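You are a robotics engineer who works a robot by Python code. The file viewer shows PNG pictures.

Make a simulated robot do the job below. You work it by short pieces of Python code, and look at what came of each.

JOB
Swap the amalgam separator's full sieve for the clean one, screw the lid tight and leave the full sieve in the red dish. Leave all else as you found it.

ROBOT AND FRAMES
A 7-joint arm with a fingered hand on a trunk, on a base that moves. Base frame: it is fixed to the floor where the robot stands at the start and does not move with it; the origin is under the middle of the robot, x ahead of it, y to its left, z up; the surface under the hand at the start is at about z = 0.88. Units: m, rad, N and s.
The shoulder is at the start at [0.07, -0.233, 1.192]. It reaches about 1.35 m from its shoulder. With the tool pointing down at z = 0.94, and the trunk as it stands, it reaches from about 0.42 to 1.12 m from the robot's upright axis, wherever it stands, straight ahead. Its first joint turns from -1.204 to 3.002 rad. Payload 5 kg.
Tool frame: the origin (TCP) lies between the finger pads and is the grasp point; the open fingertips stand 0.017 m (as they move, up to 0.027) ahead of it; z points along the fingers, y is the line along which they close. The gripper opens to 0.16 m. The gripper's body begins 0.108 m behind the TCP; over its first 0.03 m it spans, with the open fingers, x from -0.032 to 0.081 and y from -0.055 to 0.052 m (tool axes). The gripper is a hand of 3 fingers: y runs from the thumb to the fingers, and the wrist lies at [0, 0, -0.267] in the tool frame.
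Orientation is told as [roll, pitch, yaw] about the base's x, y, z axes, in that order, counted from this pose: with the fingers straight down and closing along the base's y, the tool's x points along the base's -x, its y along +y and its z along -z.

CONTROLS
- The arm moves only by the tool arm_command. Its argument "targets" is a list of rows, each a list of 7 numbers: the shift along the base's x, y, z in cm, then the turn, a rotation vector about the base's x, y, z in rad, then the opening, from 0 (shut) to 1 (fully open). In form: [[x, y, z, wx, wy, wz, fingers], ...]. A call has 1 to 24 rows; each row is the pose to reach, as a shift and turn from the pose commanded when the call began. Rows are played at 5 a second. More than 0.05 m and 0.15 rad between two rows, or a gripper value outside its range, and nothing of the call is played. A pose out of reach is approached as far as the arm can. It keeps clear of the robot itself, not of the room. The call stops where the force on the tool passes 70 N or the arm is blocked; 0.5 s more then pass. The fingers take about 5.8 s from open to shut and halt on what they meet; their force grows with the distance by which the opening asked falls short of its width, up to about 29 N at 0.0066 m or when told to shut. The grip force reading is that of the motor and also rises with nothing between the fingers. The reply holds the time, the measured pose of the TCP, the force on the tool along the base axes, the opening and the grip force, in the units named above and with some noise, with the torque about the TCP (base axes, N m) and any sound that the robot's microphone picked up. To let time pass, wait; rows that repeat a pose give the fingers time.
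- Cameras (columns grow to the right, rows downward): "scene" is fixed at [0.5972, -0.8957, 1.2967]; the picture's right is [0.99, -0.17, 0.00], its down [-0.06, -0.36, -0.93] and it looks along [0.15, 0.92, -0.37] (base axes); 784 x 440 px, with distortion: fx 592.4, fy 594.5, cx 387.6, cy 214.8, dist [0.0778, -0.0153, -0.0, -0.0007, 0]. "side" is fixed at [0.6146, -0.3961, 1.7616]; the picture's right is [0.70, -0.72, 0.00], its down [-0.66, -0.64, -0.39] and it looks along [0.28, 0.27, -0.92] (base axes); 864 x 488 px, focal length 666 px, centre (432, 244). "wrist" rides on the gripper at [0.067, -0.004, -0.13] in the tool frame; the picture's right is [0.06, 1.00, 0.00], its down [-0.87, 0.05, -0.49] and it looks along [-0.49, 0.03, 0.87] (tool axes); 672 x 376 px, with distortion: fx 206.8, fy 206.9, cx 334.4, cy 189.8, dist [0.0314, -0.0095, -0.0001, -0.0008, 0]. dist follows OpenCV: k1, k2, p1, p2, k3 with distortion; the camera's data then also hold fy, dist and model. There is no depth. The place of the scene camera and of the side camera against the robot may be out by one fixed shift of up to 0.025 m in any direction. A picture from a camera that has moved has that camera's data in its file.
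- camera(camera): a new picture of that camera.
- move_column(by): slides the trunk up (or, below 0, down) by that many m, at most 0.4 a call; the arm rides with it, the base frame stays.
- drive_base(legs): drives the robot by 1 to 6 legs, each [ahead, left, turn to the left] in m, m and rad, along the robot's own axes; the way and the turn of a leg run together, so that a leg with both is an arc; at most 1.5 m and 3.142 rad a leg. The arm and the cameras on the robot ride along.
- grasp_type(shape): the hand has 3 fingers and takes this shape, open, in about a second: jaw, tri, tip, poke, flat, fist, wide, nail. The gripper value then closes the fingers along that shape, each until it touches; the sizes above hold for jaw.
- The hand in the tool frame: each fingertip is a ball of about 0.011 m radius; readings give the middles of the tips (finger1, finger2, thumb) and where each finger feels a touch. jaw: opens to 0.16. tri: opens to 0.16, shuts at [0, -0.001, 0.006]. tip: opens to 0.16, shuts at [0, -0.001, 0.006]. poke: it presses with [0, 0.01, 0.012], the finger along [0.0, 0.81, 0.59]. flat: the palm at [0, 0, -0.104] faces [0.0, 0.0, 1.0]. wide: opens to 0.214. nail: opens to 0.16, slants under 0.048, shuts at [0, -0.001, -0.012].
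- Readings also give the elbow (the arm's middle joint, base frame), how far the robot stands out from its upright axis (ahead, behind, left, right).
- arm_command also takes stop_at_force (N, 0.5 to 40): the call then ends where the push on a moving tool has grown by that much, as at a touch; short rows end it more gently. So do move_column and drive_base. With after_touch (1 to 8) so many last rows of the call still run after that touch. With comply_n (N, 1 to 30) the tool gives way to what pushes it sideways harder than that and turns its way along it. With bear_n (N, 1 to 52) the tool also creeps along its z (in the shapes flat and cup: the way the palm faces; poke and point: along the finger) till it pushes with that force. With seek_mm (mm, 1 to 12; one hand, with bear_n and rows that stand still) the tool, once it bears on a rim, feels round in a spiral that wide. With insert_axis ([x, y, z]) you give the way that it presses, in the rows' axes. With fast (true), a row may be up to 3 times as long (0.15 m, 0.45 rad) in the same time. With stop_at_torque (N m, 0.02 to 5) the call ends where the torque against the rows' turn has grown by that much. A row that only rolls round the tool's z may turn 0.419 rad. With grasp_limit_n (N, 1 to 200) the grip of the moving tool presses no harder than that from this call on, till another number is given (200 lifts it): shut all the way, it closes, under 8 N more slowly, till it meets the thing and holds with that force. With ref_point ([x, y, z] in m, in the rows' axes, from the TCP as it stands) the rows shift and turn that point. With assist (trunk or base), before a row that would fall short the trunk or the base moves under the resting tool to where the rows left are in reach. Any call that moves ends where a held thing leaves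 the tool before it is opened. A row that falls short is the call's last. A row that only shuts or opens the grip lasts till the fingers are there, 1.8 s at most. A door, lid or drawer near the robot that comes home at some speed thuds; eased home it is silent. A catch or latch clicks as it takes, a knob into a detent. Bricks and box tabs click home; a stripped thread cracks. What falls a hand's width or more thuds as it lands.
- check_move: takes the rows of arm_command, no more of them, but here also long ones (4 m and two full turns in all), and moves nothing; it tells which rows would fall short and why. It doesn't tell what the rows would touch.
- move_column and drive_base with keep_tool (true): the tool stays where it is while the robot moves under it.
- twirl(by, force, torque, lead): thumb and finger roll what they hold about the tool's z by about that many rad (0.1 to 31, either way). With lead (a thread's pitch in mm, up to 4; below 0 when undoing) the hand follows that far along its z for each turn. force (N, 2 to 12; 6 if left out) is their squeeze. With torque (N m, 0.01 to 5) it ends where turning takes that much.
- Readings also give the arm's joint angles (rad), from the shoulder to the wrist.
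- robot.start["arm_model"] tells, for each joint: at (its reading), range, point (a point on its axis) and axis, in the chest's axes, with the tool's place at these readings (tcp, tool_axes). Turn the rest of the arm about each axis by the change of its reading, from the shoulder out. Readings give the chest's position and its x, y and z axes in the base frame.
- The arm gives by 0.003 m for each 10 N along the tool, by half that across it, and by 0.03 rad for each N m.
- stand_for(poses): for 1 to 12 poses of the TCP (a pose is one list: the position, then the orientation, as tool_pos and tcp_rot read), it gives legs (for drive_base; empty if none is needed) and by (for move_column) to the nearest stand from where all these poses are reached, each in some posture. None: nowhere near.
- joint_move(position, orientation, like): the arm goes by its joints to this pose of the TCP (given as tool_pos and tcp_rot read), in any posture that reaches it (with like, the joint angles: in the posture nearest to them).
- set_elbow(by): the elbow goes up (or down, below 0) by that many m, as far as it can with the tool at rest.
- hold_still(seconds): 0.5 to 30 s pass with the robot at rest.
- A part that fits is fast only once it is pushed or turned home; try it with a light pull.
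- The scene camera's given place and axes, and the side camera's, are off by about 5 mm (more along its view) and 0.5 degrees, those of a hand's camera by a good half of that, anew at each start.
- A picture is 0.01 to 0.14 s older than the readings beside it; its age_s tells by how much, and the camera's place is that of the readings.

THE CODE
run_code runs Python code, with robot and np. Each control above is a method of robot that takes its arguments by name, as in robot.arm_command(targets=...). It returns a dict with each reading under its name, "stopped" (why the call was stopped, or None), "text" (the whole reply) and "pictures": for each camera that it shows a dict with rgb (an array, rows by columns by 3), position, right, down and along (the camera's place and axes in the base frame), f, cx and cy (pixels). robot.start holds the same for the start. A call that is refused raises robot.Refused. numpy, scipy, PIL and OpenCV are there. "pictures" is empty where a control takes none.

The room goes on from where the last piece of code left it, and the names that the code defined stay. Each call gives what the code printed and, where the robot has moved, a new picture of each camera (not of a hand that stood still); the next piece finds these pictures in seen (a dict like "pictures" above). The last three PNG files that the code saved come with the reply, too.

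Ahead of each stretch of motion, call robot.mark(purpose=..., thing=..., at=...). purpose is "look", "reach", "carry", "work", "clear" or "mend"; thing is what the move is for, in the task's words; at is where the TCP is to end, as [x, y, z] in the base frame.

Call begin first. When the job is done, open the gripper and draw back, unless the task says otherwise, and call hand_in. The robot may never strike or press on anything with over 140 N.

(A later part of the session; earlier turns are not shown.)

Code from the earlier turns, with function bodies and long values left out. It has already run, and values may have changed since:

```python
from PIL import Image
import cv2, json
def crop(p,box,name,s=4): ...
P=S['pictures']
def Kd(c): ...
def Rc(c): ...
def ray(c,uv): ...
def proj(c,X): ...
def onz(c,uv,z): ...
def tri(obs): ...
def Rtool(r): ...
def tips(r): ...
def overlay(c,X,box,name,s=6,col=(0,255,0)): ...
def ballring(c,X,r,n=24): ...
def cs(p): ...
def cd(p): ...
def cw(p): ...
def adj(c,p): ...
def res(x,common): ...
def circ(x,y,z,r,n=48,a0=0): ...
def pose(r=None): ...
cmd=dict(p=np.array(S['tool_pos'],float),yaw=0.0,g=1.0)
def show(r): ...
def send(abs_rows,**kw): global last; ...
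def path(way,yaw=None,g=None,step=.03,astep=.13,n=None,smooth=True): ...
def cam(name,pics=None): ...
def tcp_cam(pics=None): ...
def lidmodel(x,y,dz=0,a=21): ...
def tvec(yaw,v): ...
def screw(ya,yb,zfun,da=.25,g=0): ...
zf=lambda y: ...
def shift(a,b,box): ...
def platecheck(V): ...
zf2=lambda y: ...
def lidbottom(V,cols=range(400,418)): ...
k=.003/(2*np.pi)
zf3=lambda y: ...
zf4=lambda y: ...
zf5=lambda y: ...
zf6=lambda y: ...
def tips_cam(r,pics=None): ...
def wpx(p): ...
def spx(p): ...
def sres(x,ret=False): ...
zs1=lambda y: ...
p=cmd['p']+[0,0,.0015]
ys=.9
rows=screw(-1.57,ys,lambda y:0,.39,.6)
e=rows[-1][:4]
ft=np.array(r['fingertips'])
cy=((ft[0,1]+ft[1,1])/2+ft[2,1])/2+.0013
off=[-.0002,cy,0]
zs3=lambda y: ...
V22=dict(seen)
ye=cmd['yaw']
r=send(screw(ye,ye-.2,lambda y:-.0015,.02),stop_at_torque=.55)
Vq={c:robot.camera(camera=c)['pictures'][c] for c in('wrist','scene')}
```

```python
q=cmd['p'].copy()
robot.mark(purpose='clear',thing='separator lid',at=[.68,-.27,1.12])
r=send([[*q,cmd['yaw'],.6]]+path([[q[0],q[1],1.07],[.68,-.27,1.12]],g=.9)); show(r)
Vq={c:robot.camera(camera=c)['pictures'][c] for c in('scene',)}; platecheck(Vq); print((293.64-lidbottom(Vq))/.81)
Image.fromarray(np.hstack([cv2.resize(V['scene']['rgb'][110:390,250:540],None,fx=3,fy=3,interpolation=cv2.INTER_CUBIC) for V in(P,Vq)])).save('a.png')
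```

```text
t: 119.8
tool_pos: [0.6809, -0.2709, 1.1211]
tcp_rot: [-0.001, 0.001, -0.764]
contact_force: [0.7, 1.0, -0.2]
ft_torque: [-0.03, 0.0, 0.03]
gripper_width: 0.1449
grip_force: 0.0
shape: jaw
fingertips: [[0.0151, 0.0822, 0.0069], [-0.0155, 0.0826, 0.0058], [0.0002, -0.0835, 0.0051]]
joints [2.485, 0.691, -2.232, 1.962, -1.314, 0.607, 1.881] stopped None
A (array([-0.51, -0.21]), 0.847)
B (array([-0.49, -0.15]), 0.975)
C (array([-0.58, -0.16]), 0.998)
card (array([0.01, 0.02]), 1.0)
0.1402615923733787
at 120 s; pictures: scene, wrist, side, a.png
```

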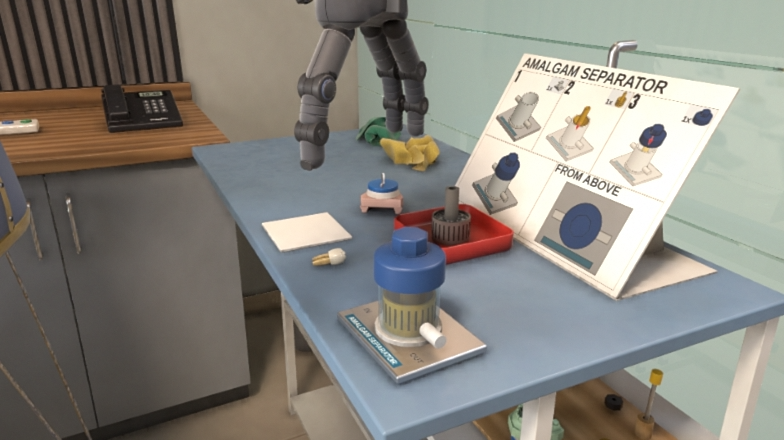

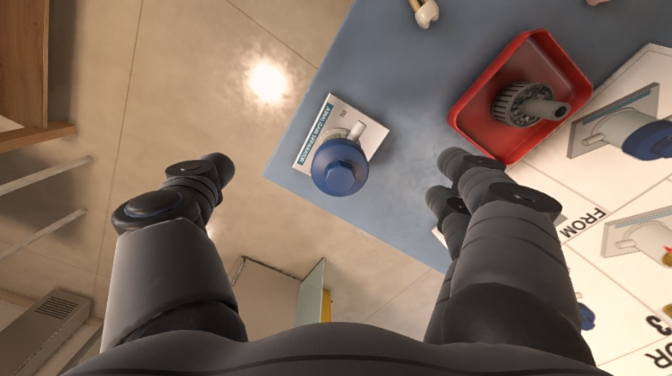

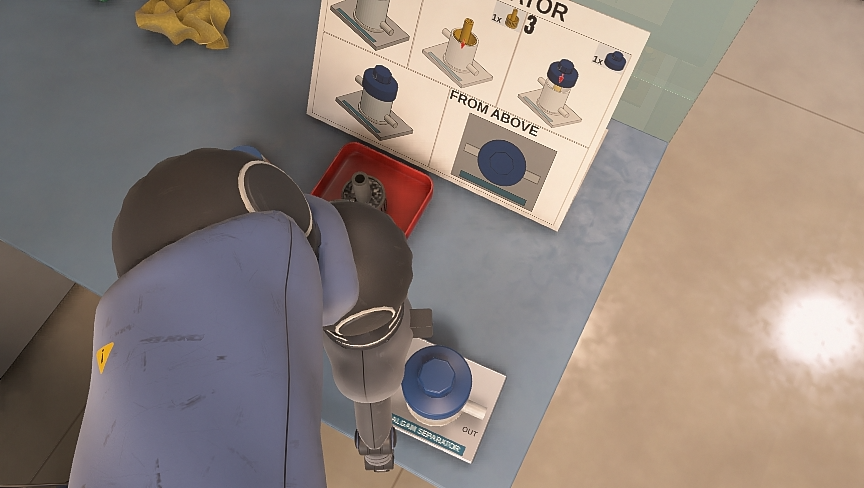

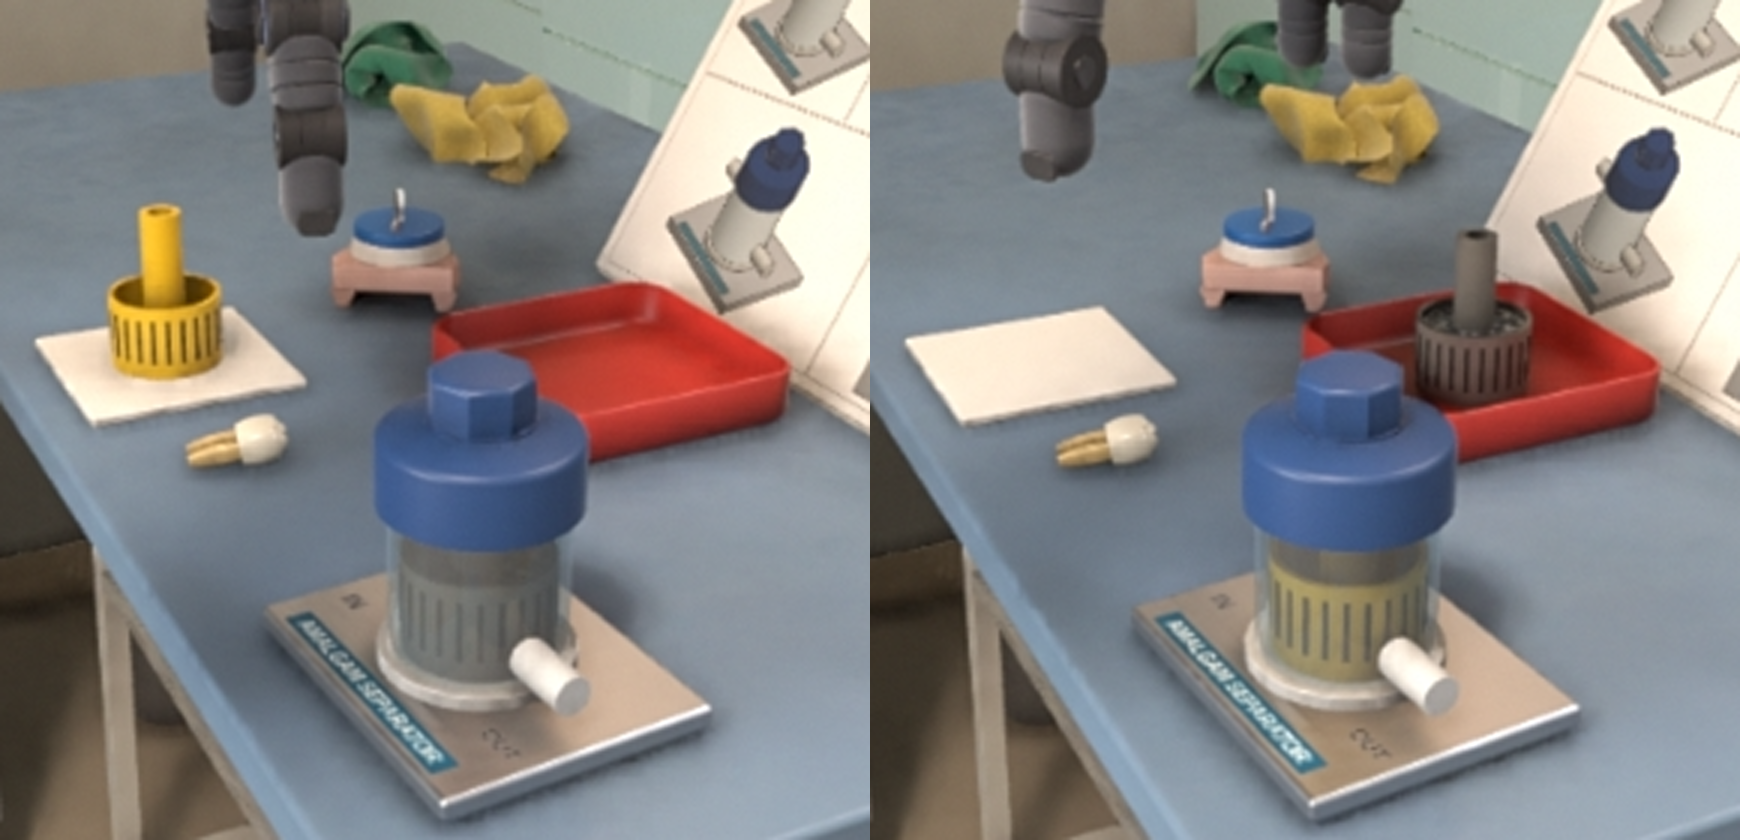

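Request:
hand_in()

```text
Handed in.
```

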